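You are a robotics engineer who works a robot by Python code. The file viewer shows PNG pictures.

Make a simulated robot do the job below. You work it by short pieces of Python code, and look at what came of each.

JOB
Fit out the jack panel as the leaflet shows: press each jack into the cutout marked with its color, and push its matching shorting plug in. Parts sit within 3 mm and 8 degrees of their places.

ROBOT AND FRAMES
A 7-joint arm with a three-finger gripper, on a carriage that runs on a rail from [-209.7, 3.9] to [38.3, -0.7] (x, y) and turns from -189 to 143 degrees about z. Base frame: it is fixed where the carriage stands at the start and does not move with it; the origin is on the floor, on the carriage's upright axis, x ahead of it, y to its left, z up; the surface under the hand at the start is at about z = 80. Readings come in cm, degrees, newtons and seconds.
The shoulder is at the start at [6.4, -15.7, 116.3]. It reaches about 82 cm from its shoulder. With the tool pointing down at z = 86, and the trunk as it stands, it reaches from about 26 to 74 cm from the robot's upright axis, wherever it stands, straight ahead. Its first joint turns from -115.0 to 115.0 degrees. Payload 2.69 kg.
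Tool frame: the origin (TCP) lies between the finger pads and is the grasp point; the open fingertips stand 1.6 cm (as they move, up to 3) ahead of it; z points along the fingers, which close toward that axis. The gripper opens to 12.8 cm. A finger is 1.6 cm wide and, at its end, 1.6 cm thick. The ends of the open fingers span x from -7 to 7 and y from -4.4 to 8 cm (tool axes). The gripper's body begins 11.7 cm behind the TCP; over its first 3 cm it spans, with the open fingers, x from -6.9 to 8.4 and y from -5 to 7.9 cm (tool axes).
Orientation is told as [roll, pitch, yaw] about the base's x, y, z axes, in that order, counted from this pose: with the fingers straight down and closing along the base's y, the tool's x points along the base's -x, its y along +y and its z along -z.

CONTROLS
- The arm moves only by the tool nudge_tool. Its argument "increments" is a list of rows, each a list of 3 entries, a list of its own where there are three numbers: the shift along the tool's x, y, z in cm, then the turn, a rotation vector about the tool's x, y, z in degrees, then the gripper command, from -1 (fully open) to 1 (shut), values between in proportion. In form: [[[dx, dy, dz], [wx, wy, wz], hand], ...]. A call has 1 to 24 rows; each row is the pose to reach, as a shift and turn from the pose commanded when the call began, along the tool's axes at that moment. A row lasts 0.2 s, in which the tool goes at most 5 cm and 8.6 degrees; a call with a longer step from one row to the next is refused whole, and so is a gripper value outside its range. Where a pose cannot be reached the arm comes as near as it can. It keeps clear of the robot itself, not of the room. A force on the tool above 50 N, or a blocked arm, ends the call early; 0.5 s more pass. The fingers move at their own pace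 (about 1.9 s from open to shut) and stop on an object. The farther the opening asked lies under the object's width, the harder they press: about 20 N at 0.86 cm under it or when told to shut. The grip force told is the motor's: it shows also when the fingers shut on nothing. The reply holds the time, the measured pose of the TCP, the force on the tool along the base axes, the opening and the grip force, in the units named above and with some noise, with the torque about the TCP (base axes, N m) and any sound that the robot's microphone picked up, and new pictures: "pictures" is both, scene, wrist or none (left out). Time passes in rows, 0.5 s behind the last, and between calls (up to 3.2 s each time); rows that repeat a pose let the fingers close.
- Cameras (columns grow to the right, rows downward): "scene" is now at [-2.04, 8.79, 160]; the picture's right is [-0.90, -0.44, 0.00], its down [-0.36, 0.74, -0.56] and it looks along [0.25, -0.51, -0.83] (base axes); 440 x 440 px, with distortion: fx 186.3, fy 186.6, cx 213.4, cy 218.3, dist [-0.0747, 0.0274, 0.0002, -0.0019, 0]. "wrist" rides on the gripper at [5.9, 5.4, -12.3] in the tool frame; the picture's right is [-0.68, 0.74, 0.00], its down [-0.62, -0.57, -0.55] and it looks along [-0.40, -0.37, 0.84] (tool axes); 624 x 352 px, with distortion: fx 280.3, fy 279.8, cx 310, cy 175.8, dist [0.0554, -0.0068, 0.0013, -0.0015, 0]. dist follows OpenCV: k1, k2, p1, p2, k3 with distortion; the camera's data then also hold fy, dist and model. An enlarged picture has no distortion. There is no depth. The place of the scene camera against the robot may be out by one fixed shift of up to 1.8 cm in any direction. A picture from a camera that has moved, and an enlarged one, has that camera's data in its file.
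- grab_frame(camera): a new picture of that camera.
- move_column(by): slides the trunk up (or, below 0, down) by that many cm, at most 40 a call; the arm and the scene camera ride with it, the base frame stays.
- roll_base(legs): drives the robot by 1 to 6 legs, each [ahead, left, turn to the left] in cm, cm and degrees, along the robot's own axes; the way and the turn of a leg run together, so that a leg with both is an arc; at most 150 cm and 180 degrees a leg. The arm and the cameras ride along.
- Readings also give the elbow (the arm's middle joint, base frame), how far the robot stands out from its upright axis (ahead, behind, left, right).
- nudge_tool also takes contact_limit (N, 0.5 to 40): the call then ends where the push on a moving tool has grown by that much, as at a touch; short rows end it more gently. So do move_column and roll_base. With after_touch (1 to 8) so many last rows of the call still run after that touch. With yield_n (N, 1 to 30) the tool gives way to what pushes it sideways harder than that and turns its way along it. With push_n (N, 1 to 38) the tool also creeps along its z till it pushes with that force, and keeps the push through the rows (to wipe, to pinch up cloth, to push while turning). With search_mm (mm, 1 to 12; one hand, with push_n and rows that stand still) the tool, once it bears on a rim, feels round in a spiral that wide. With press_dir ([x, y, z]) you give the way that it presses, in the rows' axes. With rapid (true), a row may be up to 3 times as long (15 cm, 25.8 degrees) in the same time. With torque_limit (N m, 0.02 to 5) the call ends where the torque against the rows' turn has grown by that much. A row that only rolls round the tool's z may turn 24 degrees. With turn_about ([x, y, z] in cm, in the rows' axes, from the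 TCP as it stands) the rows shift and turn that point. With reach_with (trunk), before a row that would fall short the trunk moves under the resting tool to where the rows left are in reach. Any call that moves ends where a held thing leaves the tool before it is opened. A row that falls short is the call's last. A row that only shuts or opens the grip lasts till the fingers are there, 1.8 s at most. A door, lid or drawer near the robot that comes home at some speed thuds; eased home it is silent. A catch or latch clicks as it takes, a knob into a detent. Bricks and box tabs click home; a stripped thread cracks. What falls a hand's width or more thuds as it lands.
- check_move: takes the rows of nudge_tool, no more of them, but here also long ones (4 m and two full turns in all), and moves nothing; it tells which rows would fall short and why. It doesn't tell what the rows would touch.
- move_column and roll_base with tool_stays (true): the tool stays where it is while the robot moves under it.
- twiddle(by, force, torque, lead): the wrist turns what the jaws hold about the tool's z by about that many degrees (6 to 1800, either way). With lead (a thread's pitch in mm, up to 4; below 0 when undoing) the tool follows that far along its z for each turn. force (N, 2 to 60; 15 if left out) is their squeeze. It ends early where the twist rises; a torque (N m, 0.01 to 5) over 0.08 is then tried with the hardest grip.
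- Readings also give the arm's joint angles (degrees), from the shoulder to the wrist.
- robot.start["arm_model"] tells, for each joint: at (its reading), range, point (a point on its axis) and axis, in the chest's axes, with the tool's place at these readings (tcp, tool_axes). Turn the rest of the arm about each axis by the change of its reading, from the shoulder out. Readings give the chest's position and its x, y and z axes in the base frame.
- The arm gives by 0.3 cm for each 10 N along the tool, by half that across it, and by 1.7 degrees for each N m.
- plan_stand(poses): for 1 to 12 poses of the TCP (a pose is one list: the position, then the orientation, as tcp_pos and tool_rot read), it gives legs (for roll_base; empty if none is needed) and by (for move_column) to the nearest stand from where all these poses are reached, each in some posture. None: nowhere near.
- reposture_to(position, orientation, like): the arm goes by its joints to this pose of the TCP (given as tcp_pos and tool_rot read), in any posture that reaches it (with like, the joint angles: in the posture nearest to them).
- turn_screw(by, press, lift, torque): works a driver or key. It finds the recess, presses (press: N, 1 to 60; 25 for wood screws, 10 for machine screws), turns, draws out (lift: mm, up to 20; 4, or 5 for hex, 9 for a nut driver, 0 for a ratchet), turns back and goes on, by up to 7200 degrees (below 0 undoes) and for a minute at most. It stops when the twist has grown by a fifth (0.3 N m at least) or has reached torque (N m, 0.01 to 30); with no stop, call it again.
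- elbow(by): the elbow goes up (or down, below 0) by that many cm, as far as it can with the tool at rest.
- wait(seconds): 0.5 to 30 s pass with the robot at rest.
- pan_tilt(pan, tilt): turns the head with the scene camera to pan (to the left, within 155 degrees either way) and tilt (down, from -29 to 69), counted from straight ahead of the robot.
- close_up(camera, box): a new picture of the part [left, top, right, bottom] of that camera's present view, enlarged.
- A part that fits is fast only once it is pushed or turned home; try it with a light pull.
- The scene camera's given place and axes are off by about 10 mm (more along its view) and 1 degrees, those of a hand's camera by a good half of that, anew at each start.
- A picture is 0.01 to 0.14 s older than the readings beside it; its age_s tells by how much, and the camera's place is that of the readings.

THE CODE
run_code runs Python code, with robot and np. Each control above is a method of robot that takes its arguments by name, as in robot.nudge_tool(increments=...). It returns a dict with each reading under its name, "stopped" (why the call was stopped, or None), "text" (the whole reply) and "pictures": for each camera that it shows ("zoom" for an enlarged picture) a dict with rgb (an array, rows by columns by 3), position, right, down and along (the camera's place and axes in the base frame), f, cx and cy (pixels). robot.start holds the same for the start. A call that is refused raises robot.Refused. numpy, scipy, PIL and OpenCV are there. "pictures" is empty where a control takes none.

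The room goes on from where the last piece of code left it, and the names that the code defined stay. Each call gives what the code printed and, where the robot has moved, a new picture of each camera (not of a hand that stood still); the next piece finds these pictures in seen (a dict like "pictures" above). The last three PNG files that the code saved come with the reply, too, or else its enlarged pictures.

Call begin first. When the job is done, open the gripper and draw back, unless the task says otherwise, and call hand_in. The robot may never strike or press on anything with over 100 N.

Request:
begin()

```text
The code runs in /workdir/runs/start0.
t: 0.0
tcp_pos: [-7.62, -42.08, 116.06]
tool_rot: [-0.1, 0.0, 0.0]
ft_force: [0.0, 0.6, 0.8]
ft_torque: [0.01, 0.01, -0.04]
grip_width: 12.81
grip_force: 0.0
joint angles: [88.4, 29.6, 5.9, 98.7, -26.5, 89.9, -144.6]
elbow: [3.36, -21.31, 146.58]
trunk travel left (down, up): [-80.0, 19.0]
robot x, y, heading: [0.05, -0.13, 0.0]
stands out: [59.5, 230.9, 22.7, 48.0]
chest position: [-0.02, -0.0, 118.21]
chest axes: [[1.0, 0.0, 0.0], [0.0, 1.0, 0.0], [0.0, 0.0, 1.0]]
head pan, tilt: [-63.9, 55.7]
at 0 s; pictures: scene, wrist
```

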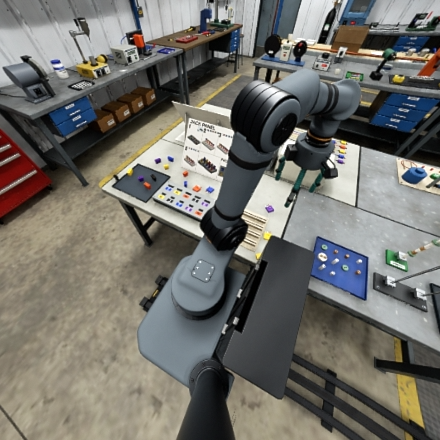

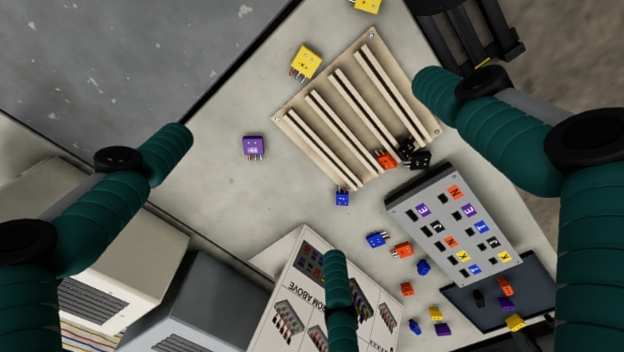

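```python
print(robot.start.keys())
print(robot.start['arm_model'])
for k,v in robot.start['pictures'].items():
    print(k,{a:b for a,b in v.items() if a!='rgb'})
r=robot.close_up(camera='scene',box=[165,95,245,185])
r=robot.close_up(camera='scene',box=[105,140,225,230])
r=robot.close_up(camera='wrist',box=[370,150,560,345])
```

```text
dict_keys(['stopped', 'text', 't', 'tcp_pos', 'tool_rot', 'ft_force', 'ft_torque', 'grip_width', 'grip_force', 'joint angles', 'elbow', 'trunk travel left (down, up)', 'robot x, y, heading', 'stands out', 'chest position', 'chest axes', 'head pan, tilt', 'pictures', 'arm_model'])
{'at': [88.45, 29.6, 5.86, 98.69, -26.54, 89.91, -144.59], 'range': [[-112.0, 112.0], [-135.0, 135.0], [-18.0, 155.0], [2.0, 147.0], [-164.0, 164.0], [-164.0, 164.0], [-172.0, 172.0]], 'point': [[6.0, 0.0, -10.0], [6.42, -15.69, -2.0], [6.42, -15.69, 0.0], [3.4, -21.37, 28.21], [-0.41, -28.52, 29.74], [-7.62, -42.06, 25.75], [-7.62, -42.06, 18.75]], 'axis': [[0.0, 0.0, -1.0], [0.0, 0.0, -1.0], [0.8826, -0.4702, 0.0], [0.8826, -0.4702, 0.0], [-0.4551, -0.8542, -0.2513], [0.5018, -0.7057, -0.5002], [0.0, 0.0, -1.0]], 'slides': [False, False, False, False, False, False, False], 'tcp': [-7.62, -42.06, -2.25], 'tool_axes': [[-1.0, 0.0, 0.0], [0.0, 1.0, 0.0], [0.0, 0.0, -1.0]]}
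scene {'position': array([ -2.04,   8.79, 160.  ]), 'right': array([-0.8981, -0.4398,  0.    ]), 'down': array([-0.3631,  0.7415, -0.5642]), 'along': array([ 0.2481, -0.5067, -0.8256]), 'f': 186.3, 'cx': 213.4, 'cy': 218.3, 'fy': 186.6, 'dist': array([-0.0747,  0.0274,  0.0002, -0.0019,  0.    ]), 'model': 'radial', 'age_s': 0.041}
wrist {'position': array([-13.6 , -36.73, 128.41]), 'right': array([ 6.761e-01,  7.367e-01, -1.000e-04]), 'down': array([ 0.6164, -0.5657,  0.5479]), 'along': array([ 0.4035, -0.3705, -0.8366]), 'f': 280.3, 'cx': 310.0, 'cy': 175.8, 'fy': 279.8, 'dist': array([ 0.0554, -0.0068,  0.0013, -0.0015,  0.    ]), 'model': 'radial', 'age_s': 0.042}
at 0 s; pictures: 002_zoom.png, 003_zoom.png, 004_zoom.png
```

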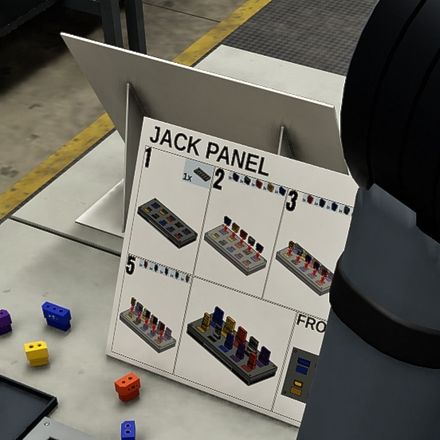

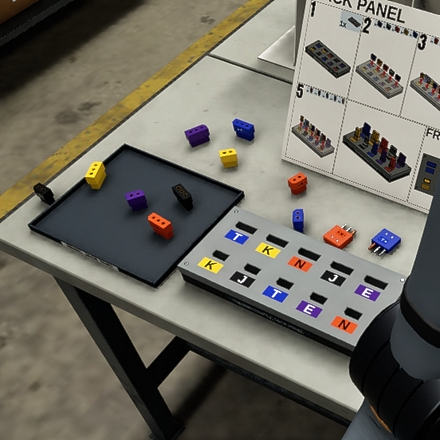

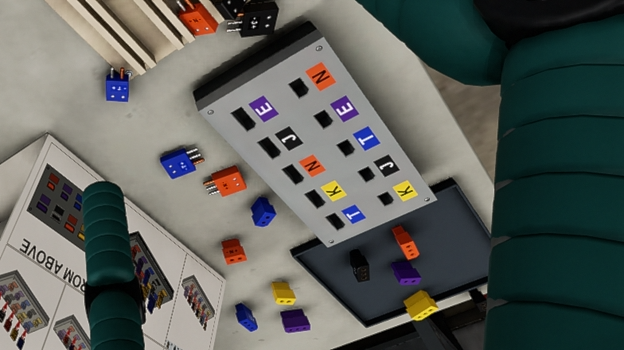

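```python
import cv2, time, pickle, os
from PIL import Image, ImageDraw
from scipy.spatial.transform import Rotation as Rot
np.set_printoptions(precision=2,suppress=True,linewidth=150)
R0=np.diag([-1.,1,-1])
def rpy2R(rpy): return Rot.from_euler('xyz',rpy,degrees=True).as_matrix()@R0
def R2rpy(R): return Rot.from_matrix(R@R0.T).as_euler('xyz',degrees=True)
def ray(p,u,v):
    if 'dist' in p and p['dist'] is not None and np.any(p['dist']):
        K=np.array([[p['f'],0,p['cx']],[0,p.get('fy',p['f']),p['cy']],[0,0,1]])
        x,y=cv2.undistortPoints(np.array([[[u,v]]],float),K,np.array(p['dist']))[0,0]
    else:
        x=(u-p['cx'])/p['f']; y=(v-p['cy'])/p.get('fy',p['f'])
    d=x*np.array(p['right'])+y*np.array(p['down'])+np.array(p['along'])
    return np.array(p['position']),d/np.linalg.norm(d)
def onz(p,u,v,z):
    o,d=ray(p,u,v); return o+d*(z-o[2])/d[2]
def proj(p,X):
    X=np.atleast_2d(X)-np.array(p['position'])
    c=np.stack([X@p['right'],X@p['down'],X@p['along']],1)
    K=np.array([[p['f'],0,p['cx']],[0,p.get('fy',p['f']),p['cy']],[0,0,1]])
    d=np.array(p['dist']) if 'dist' in p and p['dist'] is not None else np.zeros(5)
    return cv2.projectPoints(c,np.zeros(3),np.zeros(3),K,d)[0][:,0]
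W0=robot.start['pictures']['wrist']; S0=robot.start['pictures']['scene']
for n,(u,v) in dict(purple=(254,147),yellow=(306,60),blue=(342,197),pan1=(385,207),pan2=(453,170),pan3=(523,262),pan4=(461,287),yel2=(515,323),leaf1=(304,225),leaf2=(402,310)).items():
    print(n,onz(W0,u,v,80.5))
r=robot.close_up(camera='wrist',box=[230,0,450,220])
print({a:b for a,b in r['pictures']['zoom'].items() if a!='rgb'}, r['pictures']['zoom']['rgb'].shape)
r=robot.close_up(camera='wrist',box=[240,220,420,352])
r=robot.close_up(camera='scene',box=[220,120,380,280])
print(os.listdir('.'))
```

```text
purple [ -2.57 -61.36  80.5 ]
yellow [ -7.24 -43.43  80.5 ]
blue [ 18.17 -56.57  80.5 ]
pan1 [ 26.67 -51.36  80.5 ]
pan2 [ 27.74 -36.    80.5 ]
pan3 [ 63.68 -36.4   80.5 ]
pan4 [ 63.17 -52.19  80.5 ]
yel2 [ 88.61 -48.43  80.5 ]
leaf1 [ 18.57 -68.14  80.5 ]
leaf2 [ 61.93 -69.76  80.5 ]
{'position': array([-13.6 , -36.73, 128.41]), 'right': array([ 0.68,  0.74, -0.  ]), 'down': array([ 0.62, -0.57,  0.55]), 'along': array([ 0.4 , -0.37, -0.84]), 'f': 452.1, 'cx': 264.5, 'cy': 278.9, 'age_s': 0.042} (350, 624, 3)
['now.json', '.link', '.new', '.mark', '.shown', 'printed.txt', 'pics']
at 0 s; pictures: 005_zoom.png, 006_zoom.png, 007_zoom.png
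```

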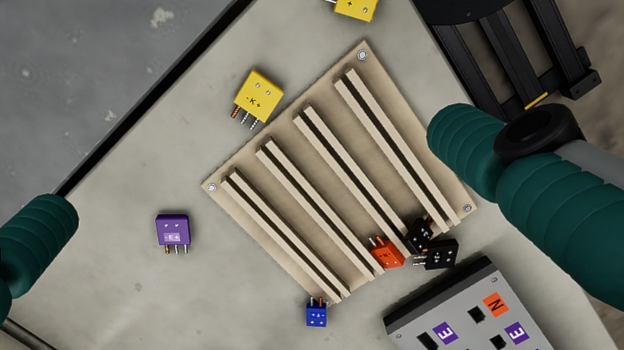

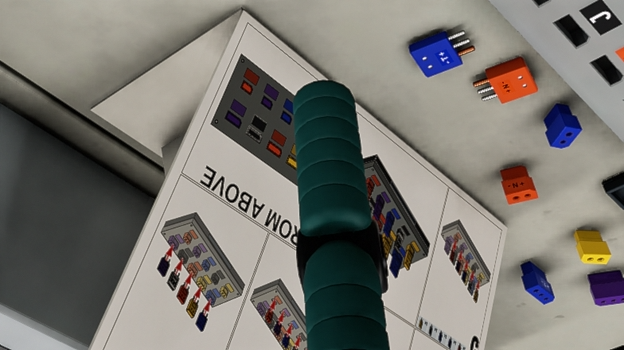

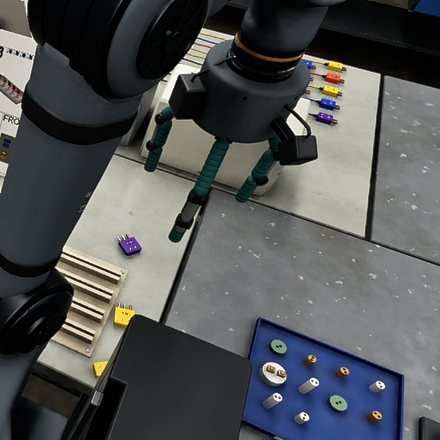

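```python
r=robot.roll_base(legs=[[25,0,0]])
print(r['text'])
```

```text
t: 2.1
tcp_pos: [16.8, -42.47, 116.13]
tool_rot: [-0.1, 0.0, 0.1]
ft_force: [-0.3, -0.2, 0.3]
ft_torque: [-0.01, 0.04, 0.0]
grip_width: 12.81
grip_force: 0.0
joint angles: [88.5, 29.6, 5.9, 98.7, -26.5, 89.9, -144.6]
elbow: [27.85, -21.92, 146.31]
trunk travel left (down, up): [-80.0, 19.0]
robot x, y, heading: [24.1, -0.7, 0.0]
stands out: [35.2, 255.3, 22.8, 48.0]
chest position: [24.4, -0.43, 118.32]
chest axes: [[1.0, 0.0015, -0.0005], [-0.0015, 1.0, -0.0001], [0.0005, 0.0001, 1.0]]
head pan, tilt: [-63.9, 55.7]
at 2 s; pictures: scene, wrist
```

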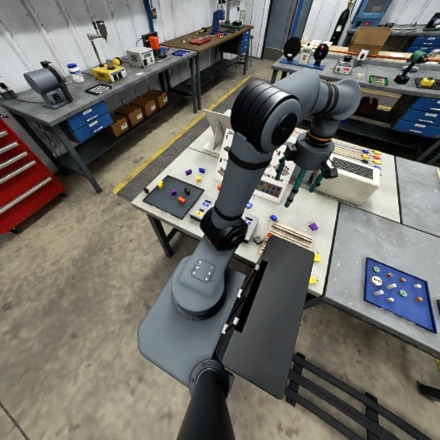

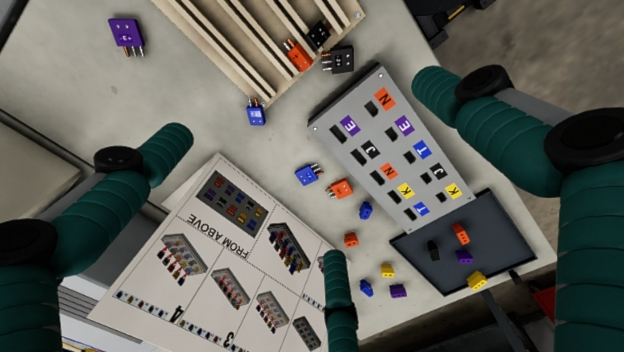

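```python
ST={'last':r,'grip':-1.0}
def upd(r):
    ST['last']=r; return r
def pose():
    r=ST['last']; return np.array(r['tcp_pos'],float),rpy2R(r['tool_rot'])
def brief(r):
    print('t',r['t'],'pos',r['tcp_pos'],'rot',r['tool_rot'],'F',r['ft_force'],'T',r['ft_torque'],'w',r['grip_width'],r['grip_force'],'stop',r['stopped'])
def rows_to(p0,R_0,targets,step=4.0,astep=7.5):
    rows=[];pp,RR=p0,R_0
    for (p,R,g) in targets:
        p=np.array(p,float)
        rv=Rot.from_matrix(RR.T@R).as_rotvec()
        n=max(1,int(np.ceil(max(np.linalg.norm(p-pp)/step,np.degrees(np.linalg.norm(rv))/astep))))
        for i in range(1,n+1):
            pi=pp+(p-pp)*i/n; Ri=RR@Rot.from_rotvec(rv*i/n).as_matrix()
            rows.append([list(map(float,R_0.T@(pi-p0))),list(map(float,Rot.from_matrix(R_0.T@Ri).as_rotvec(degrees=True))),float(g)])
        pp,RR=p,R
    return rows
def save(img,name,rot=0,scale=1):
    im=Image.fromarray(np.asarray(img))
    if rot: im=im.rotate(rot,expand=True,resample=Image.BICUBIC)
    if scale!=1: im=im.resize((int(im.width*scale),int(im.height*scale)),Image.LANCZOS)
    im.save(name)
def zoom(box,cam='wrist'):
    return robot.close_up(camera=cam,box=[int(b) for b in box])['pictures']['zoom']
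W1=r['pictures'].get('wrist') or seen['wrist']
z=zoom([80,140,360,352]); save(z['rgb'],'a.png',rot=-135+0,scale=1.5)
print(ST['last']['pictures'].keys(), seen.keys())
for n,a,b in [('purple',(254,147),(126,35)),('blue',(342,197),(256,114)),('pan1',(385,207),(308,127)),('pan2',(453,170),(380,66)),('pan3',(523,262),(476,199)),('pan4',(461,287),(408,234)),('leaf1',(304,225),(219,152))]:
    o1,d1=ray(W0,*a);o2,d2=ray(seen['wrist'],*b)
    s=np.linalg.lstsq(np.stack([d1,-d2],1),o2-o1,rcond=None)[0]
    print(n,o1+s[0]*d1,o2+s[1]*d2)
```

```text
dict_keys(['scene']) dict_keys(['scene', 'wrist'])
purple [ -2.79 -60.88  81.45] [ -2.79 -60.96  81.49]
blue [ 17.94 -56.42  80.85] [ 17.94 -56.34  80.82]
pan1 [ 25.65 -50.98  81.72] [ 25.65 -50.97  81.71]
pan2 [ 25.24 -36.05  83.39] [ 25.25 -35.72  83.4 ]
pan3 [ 59.56 -36.42  83.05] [ 59.56 -36.35  83.06]
pan4 [ 58.64 -51.28  83.33] [ 58.64 -51.49  83.39]
leaf1 [ 18.25 -67.83  80.97] [ 18.27 -67.36  80.67]
at 2 s; pictures: a.png
```

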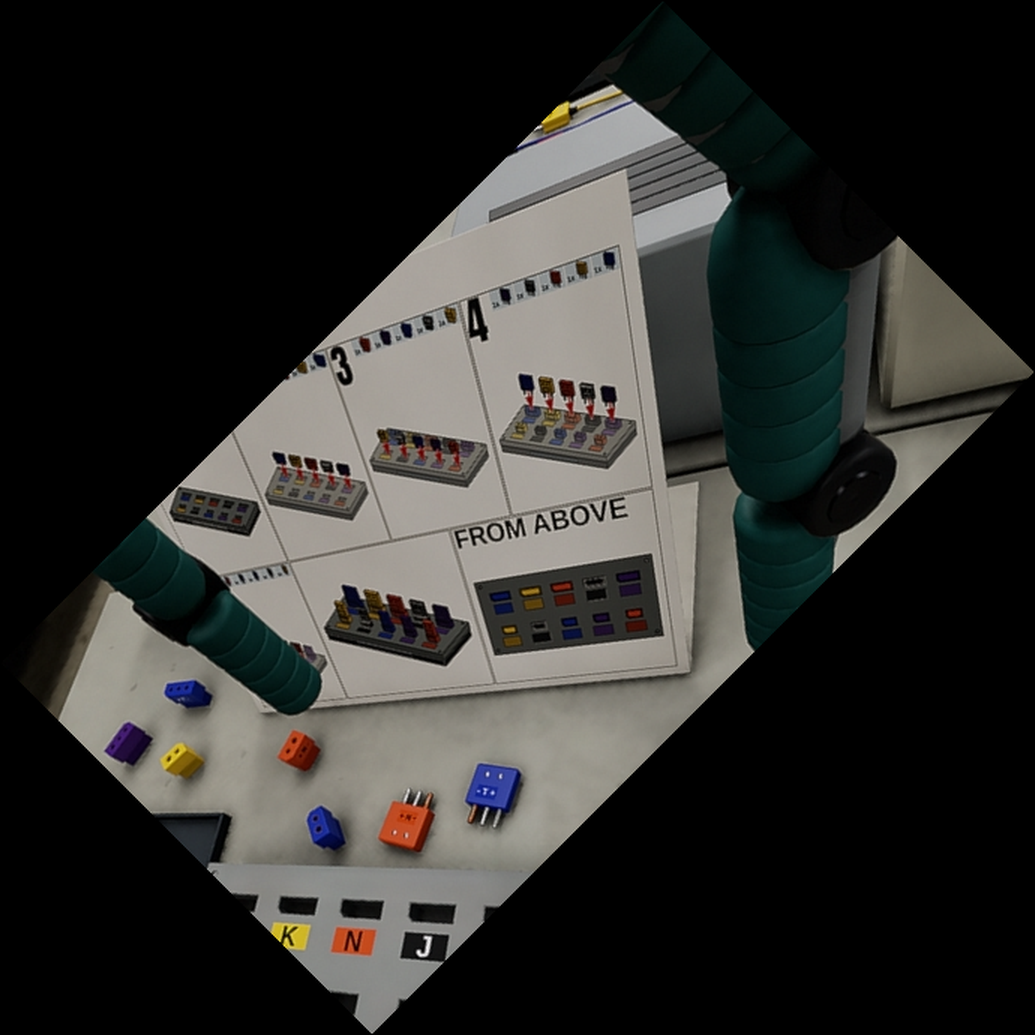

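```python
def nudge(rows,**k):
    k.setdefault('pictures','none')
    if k['pictures']=='none': k.pop('pictures')
    return upd(robot.nudge_tool(increments=rows,**k))
def refresh(s=0.5): return upd(robot.wait(seconds=s))
def chk(p,R,g=None):
    p0,R_0=pose()
    rows=[[list(map(float,R_0.T@(np.array(p)-p0))),list(map(float,Rot.from_matrix(R_0.T@R).as_rotvec(degrees=True))),ST['grip']]]
    return robot.check_move(increments=rows)
def goto(p=None,R=None,g=None,step=4.0,astep=7.5,verbose=True,**k):
    p0,R_0=pose()
    if p is None: p=p0
    if R is None: R=R_0
    if g is None: g=ST['grip']
    ST['grip']=g
    for it in range(6):
        p0,R_0=pose()
        rows=rows_to(p0,R_0,[(p,R,g)],step,astep)
        last=len(rows)<=24
        r=nudge(rows[:24],**k)
        if r['stopped'] or last: break
    if verbose: brief(r)
    p1,R1=pose()
    e=np.linalg.norm(p1-p); ea=np.degrees(Rot.from_matrix(R1.T@R).magnitude())
    if (e>0.6 or ea>2) : print('  !! off by',round(e,2),round(ea,1),r['joint angles'])
    return r
def grab(cam='wrist'): return robot.grab_frame(camera=cam)['pictures'][cam]
Rt=Rot.from_euler('x',-20,degrees=True).as_matrix()@rpy2R([0,0,-47.5])
print(R2rpy(Rt))
print(chk([40,-48,112],Rt)['text'])
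```

```text
[-13.81 -14.61 -45.72]
every row is in reach
at 2 s; pictures: scene, wrist
```

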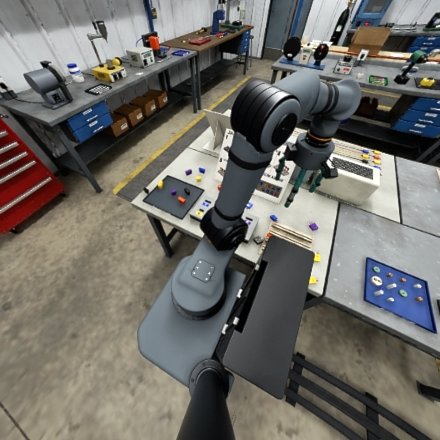

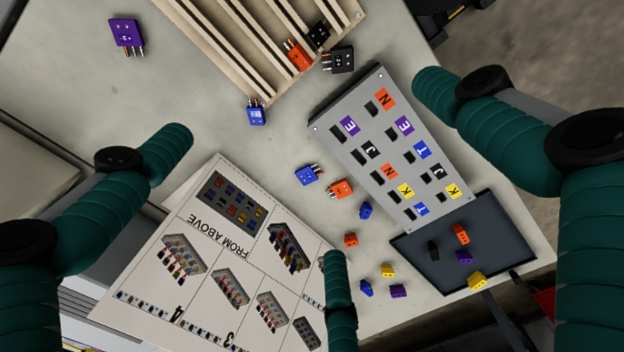

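```python
r=goto([40,-50,111],Rt)
print(r['joint angles'],r['elbow'])
w=grab(); save(w['rgb'],'a.png',rot=180,scale=2)
```

```text
t 4.1 pos [39.93, -49.72, 110.71] rot [-13.6, -14.8, -45.8] F [-0.4, 0.8, -1.2] T [0.03, -0.01, 0.01] w 12.81 0.1 stop None
[48.9, 42.9, 5.8, 116.5, -10.0, 43.9, -56.5] [40.33, -18.42, 146.33]
at 4 s; pictures: scene, wrist, a.png
```

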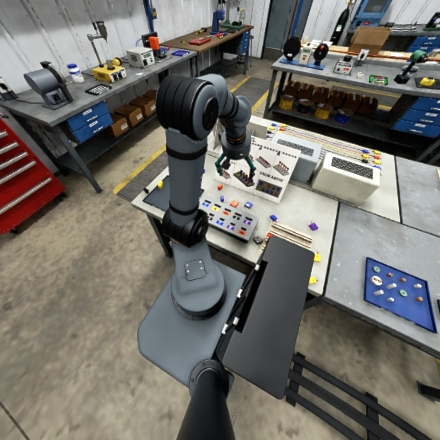

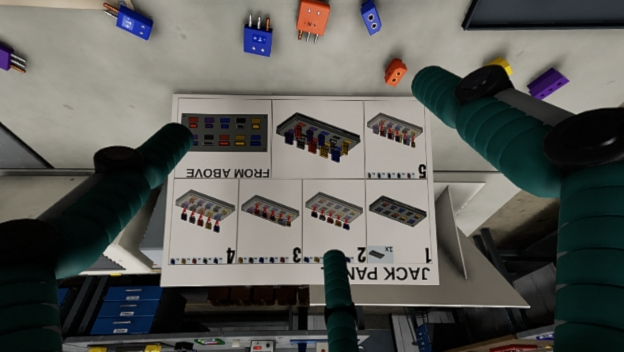

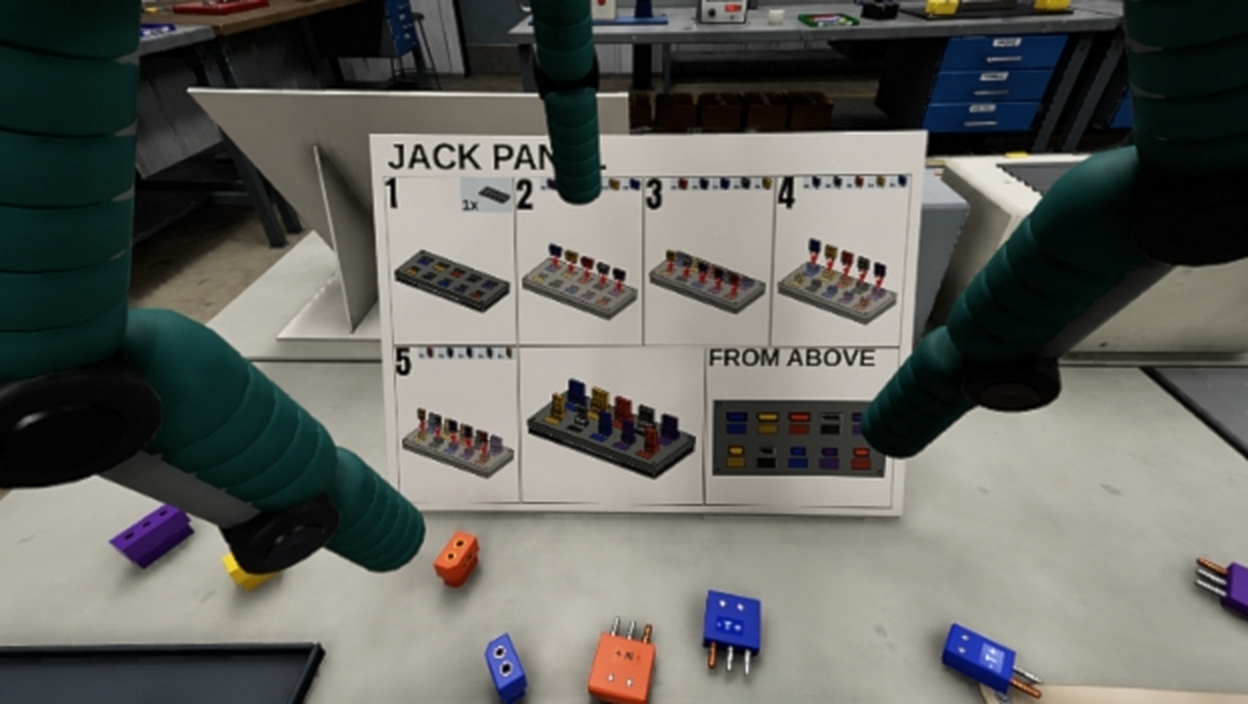

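```python
z=zoom([238,180,368,268]); save(z['rgb'],'a.png',rot=180,scale=2)
z=zoom([270,98,370,168]); save(z['rgb'],'b.png',rot=180,scale=2)
z=zoom([165,185,245,268]); save(z['rgb'],'c.png',rot=180,scale=2)
```

```text
at 4 s; pictures: a.png, b.png, c.png
```

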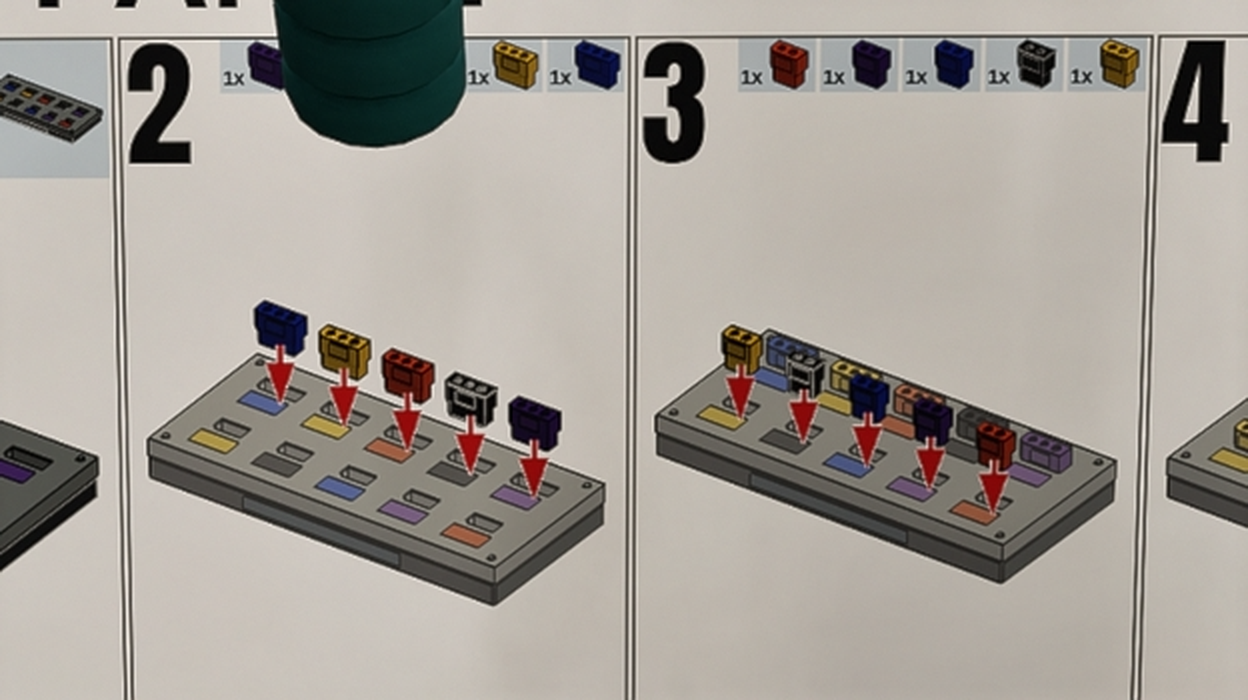

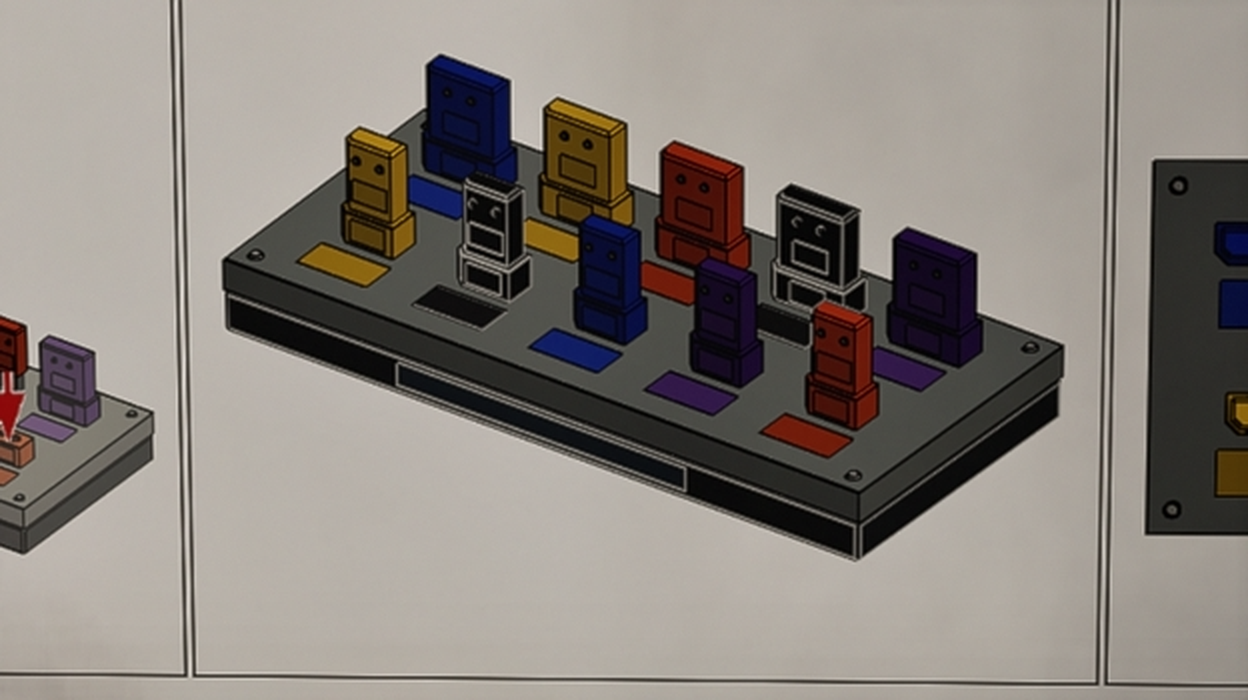

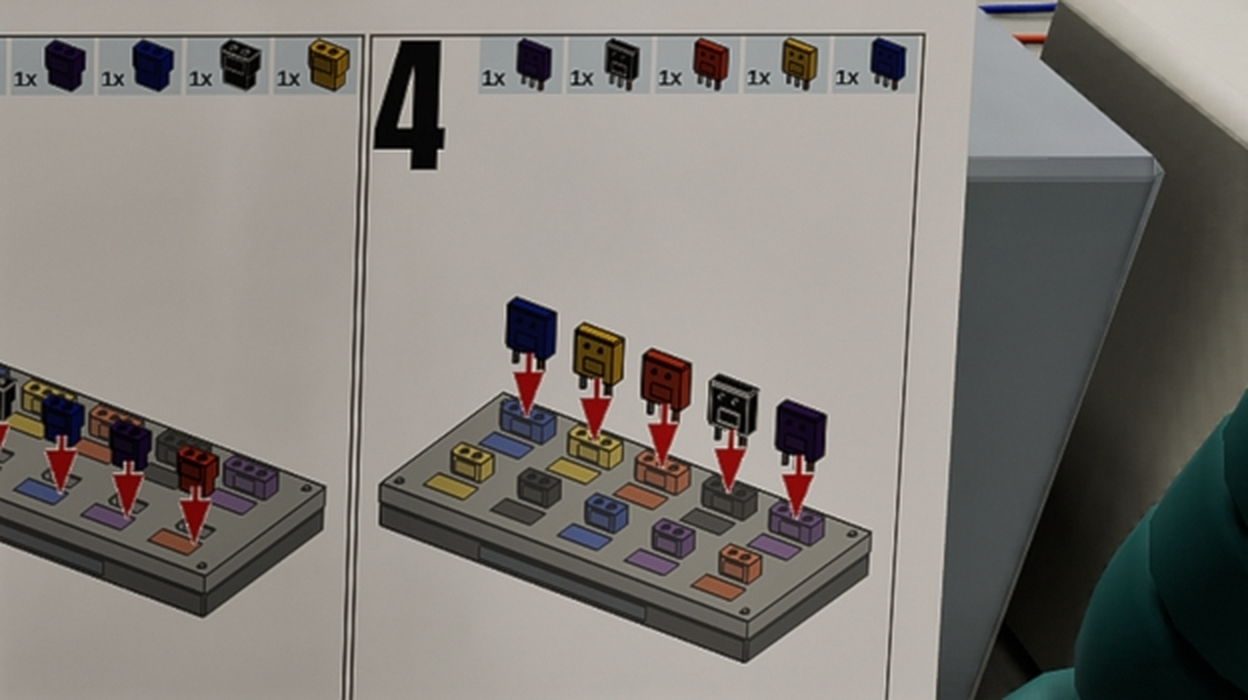

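```python
z=zoom([185,108,270,158]); save(z['rgb'],'a.png',rot=180,scale=2)
z=zoom([360,100,430,182]); save(z['rgb'],'b.png',rot=180,scale=2)
z=zoom([230,0,430,100]); save(z['rgb'],'c.png',rot=180,scale=2)
```

```text
at 4 s; pictures: a.png, b.png, c.png
```

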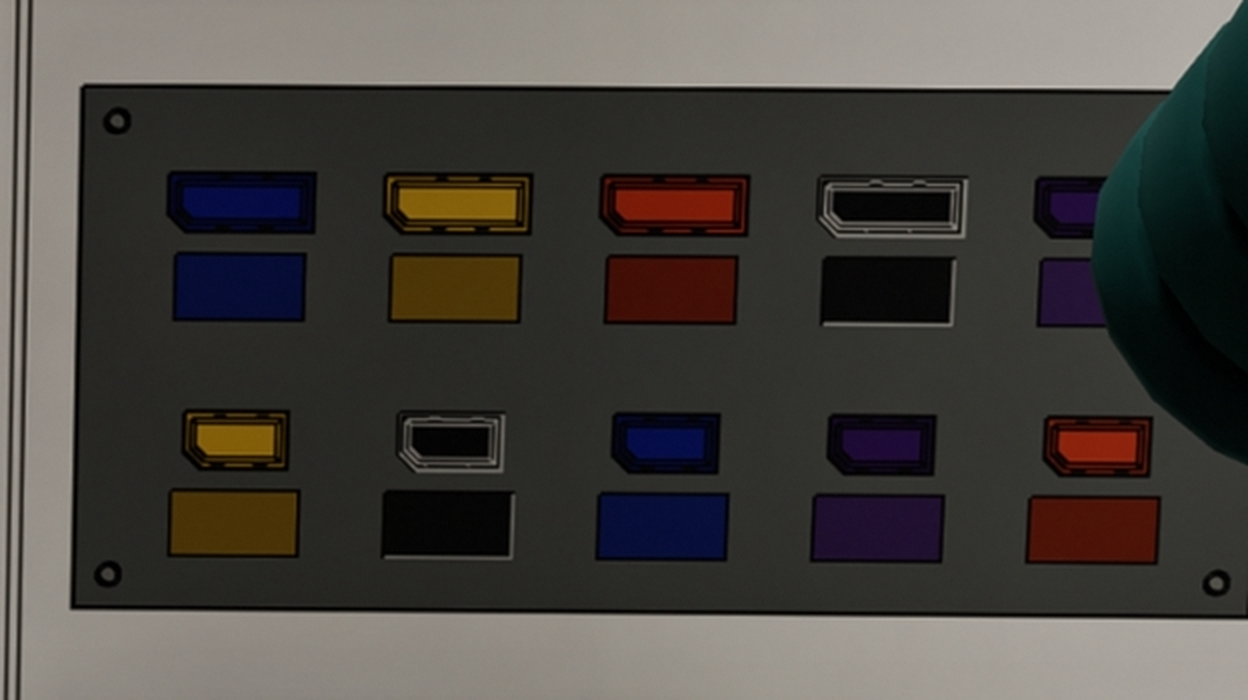

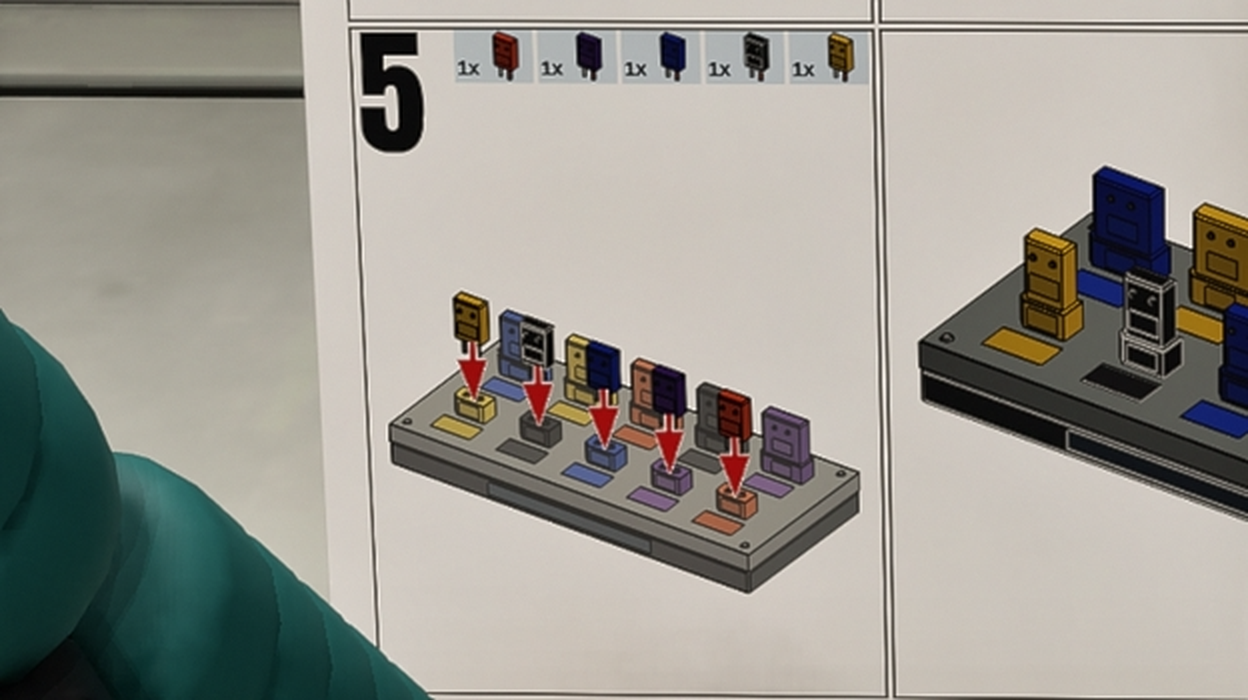

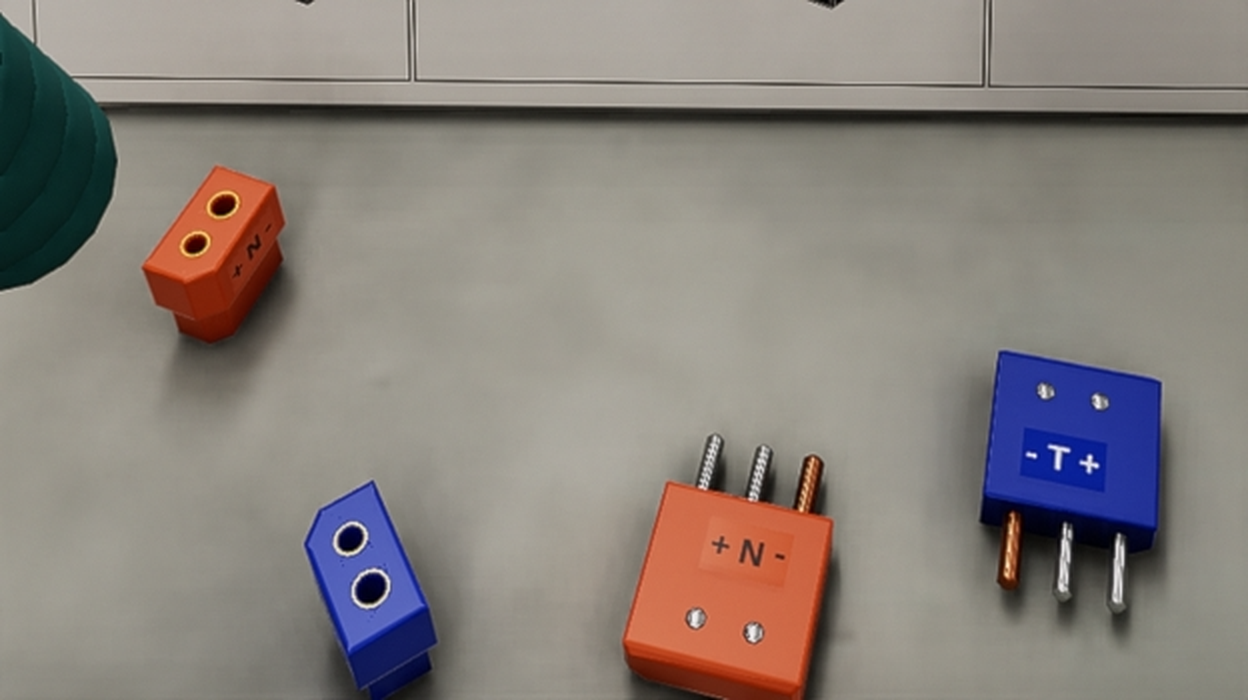

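```python
views=[]
def snap(tag=''):
    r=refresh(0.5)
    w=grab(); d=dict(w); d['tcp']=np.array(r['tcp_pos']); d['rot']=np.array(r['tool_rot']); d['tag']=tag; d['joints']=r['joint angles']
    views.append(d); return d
r=goto([42,-44,100],rpy2R([0,0,-47.5]))
d=snap('cal'); print(r['joint angles'])
g=robot.grab_frame(camera='wrist'); print(g.keys()); print(g['text'])
print({k:(v.tolist() if hasattr(v,'tolist') else v) for k,v in d.items() if k!='rgb'})
```

```text
t 5.4 pos [41.74, -44.28, 100.16] rot [-0.1, 0.3, -47.4] F [0.7, -0.1, 0.5] T [0.0, 0.02, -0.01] w 12.81 0.0 stop None
[48.3, 39.8, 22.6, 116.3, -13.0, 48.0, -52.8]
dict_keys(['stopped', 'text', 'taken', 'pictures'])
taken
{'position': [41.74, -36.27, 112.51], 'right': [1.0, -0.0001, -0.0047], 'down': [0.0025, -0.8371, 0.5471], 'along': [-0.0041, -0.5471, -0.8371], 'f': 280.3, 'cx': 310.0, 'cy': 175.8, 'fy': 279.8, 'dist': [0.0554, -0.0068, 0.0013, -0.0015, 0.0], 'model': 'radial', 'age_s': 0.038, 'tcp': [41.77, -44.26, 100.26], 'rot': [-0.2, 0.4, -47.5], 'tag': 'cal', 'joints': [48.3, 39.9, 22.5, 116.5, -13.0, 47.8, -52.8]}
at 6 s; pictures: scene, wrist
```

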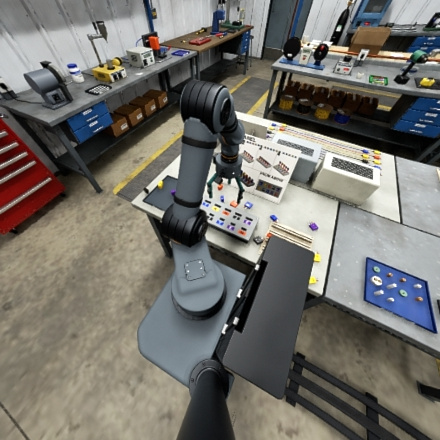

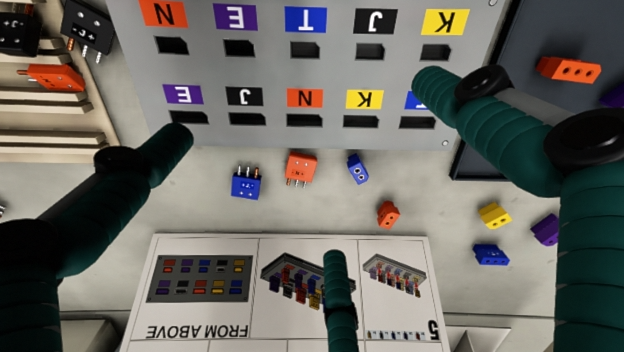

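```python
CAM_T=np.array([5.9,5.4,-12.3])
p,R=np.array(d['tcp']),rpy2R(d['rot'])
Rc0=np.stack([R.T@d['right'],R.T@d['down'],R.T@d['along']],1); print(Rc0.round(4).tolist(), (R.T@(d['position']-p)).round(3).tolist())
C=np.array([42,-43.5,83.3])
def look_pose(C,yaw,dist,tilt=0):
    # tilt>0: camera looks more straight down
    R=rpy2R([0,0,yaw]); ax=R@Rc0[:,0]
    R=Rot.from_rotvec(ax*np.radians(tilt)).as_matrix()@R
    return np.array(C)-dist*(R@Rc0[:,2]),R
for yaw,dist,tilt in [(-47.5,15,0),(-47.5,15,25),(0,16,10),(45,16,0),(-90,15,15),(-135,16,0),(-180,16,20),(-227.5,15,10)]:
    p,R=look_pose(C,yaw,dist,tilt); print(yaw,p,R@Rc0[:,2],chk(p,R)['text'][:100])
```

```text
[[-0.6757, -0.615, -0.4064], [0.7372, -0.5656, -0.3697], [-0.0026, -0.5494, 0.8356]] [5.996, 5.333, -12.227]
-47.5 [ 41.97 -35.26  95.83] [ 0.   -0.55 -0.84] every row is in reach
-47.5 [ 41.96 -41.33  98.14] [ 0.   -0.14 -0.99] every row is in reach
0 [ 37.3  -39.25  97.99] [ 0.29 -0.27 -0.92] every row is in reach
45 [ 33.22 -43.92  96.67] [ 0.55  0.03 -0.84] every row is in reach
-90 [ 45.16 -40.    97.54] [-0.21 -0.23 -0.95] every row is in reach
-135 [ 50.78 -43.08  96.67] [-0.55 -0.03 -0.84] every row is in reach
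-180 [ 44.74 -45.96  98.87] [-0.17  0.15 -0.97] every row is in reach
-227.5 [ 42.03 -49.44  97.07] [-0.    0.4  -0.92] would fall short: row 1 (row 1: joint 7 at its end (1 is at the shoulder); short by 0.6 cm and 17.0
at 6 s; pictures: scene, wrist
```

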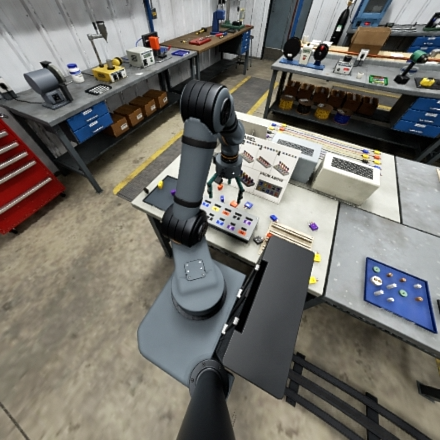

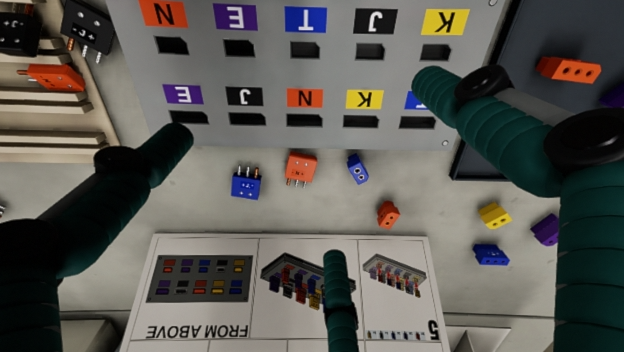

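```python
for i in range(3):
    w=grab(); print(w['position'],w['along'].round(4).tolist(),w['right'].round(4).tolist())
views=[]
for yaw,dist,tilt in [(-47.5,15,0),(-47.5,15,25),(0,16,10),(45,16,0),(30,14,25),(-20,22,0),(-90,15,15),(-135,16,0),(-180,16,20),(-227.5,15,10),(-200,20,0),(-110,13,28)]:
    p,R=look_pose(C,yaw,dist,tilt); r=goto(p,R,verbose=False); refresh(0.5); d=snap('cal')
    print(yaw,d['tcp'],d['rot'],d['joints'],r['stopped'])
def sheet(ims,name,cols=3):
    h,w=ims[0].shape[:2]; rows=(len(ims)+cols-1)//cols
    S=np.zeros((rows*h,cols*w,3),np.uint8)
    for i,im in enumerate(ims): S[(i//cols)*h:(i//cols)*h+im.shape[0],(i%cols)*w:(i%cols)*w+im.shape[1]]=im[:h,:w]
    Image.fromarray(S).save(name)
sheet([v['rgb'] for v in views],'a.png')
```

```text
[ 41.74 -36.27 112.51] [-0.0041, -0.5471, -0.8371] [1.0, -0.0001, -0.0047]
[ 41.74 -36.27 112.51] [-0.0041, -0.5471, -0.8371] [1.0, -0.0001, -0.0047]
[ 41.74 -36.27 112.51] [-0.0041, -0.5471, -0.8371] [1.0, -0.0001, -0.0047]
-47.5 [ 42.16 -35.    95.79] [  0.   -0.2 -47.5] [40.9, 49.8, 19.0, 140.2, -5.6, 23.9, -49.6] None
-47.5 [ 41.96 -41.64  98.12] [ 17.7  18.3 -44.6] [58.9, 26.2, 40.4, 96.0, -20.8, 81.3, -62.1] None
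0 [ 37.51 -39.36  98.12] [6.7 7.5 0.5] [54.9, 31.8, 22.1, 126.1, -23.0, 45.8, -89.7] None
45 [ 33.12 -43.81  96.44] [-0.3 -0.1 44.9] [71.2, 24.0, 23.0, 128.7, -7.7, 32.7, -149.0] None
30 [ 39.93 -43.03  97.15] [17.8 18.2 33.1] [50.5, 20.8, 34.4, 112.0, -44.0, 59.6, -96.3] None
-20 [ 36.4  -32.72 101.61] [  0.    0.1 -20.1] [49.1, 52.6, 2.5, 143.1, -10.2, 39.8, -91.8] None
-90 [ 45.33 -39.98  97.63] [ 10.1  10.8 -89. ] [44.4, 47.7, 29.7, 114.2, -2.0, 56.2, -26.7] None
-135 [ 50.81 -43.41  96.8 ] [   0.3    0.3 -135.1] [28.9, 50.8, 32.5, 108.1, -11.3, 45.7, 43.1] None
-180 [ 44.67 -45.79  98.95] [  13.9   14.4 -178.2] [29.4, 72.3, 26.3, 119.5, 28.7, 33.3, 37.7] None
-227.5 [ 42.02 -49.48  97.  ] [  6.7   7.4 133.1] [32.1, 60.9, 32.9, 108.2, -7.3, 33.6, 124.7] None
-200 [ 47.15 -53.07  99.95] [  0.1  -0.1 159.7] [44.1, 38.3, 39.1, 85.4, -17.9, 65.0, 100.4] None
-110 [ 43.18 -43.09  96.26] [  19.7   20.4 -106.3] [59.9, 41.0, 38.0, 109.1, 9.4, 63.8, -28.2] None
at 40 s; pictures: scene, wrist, a.png
```

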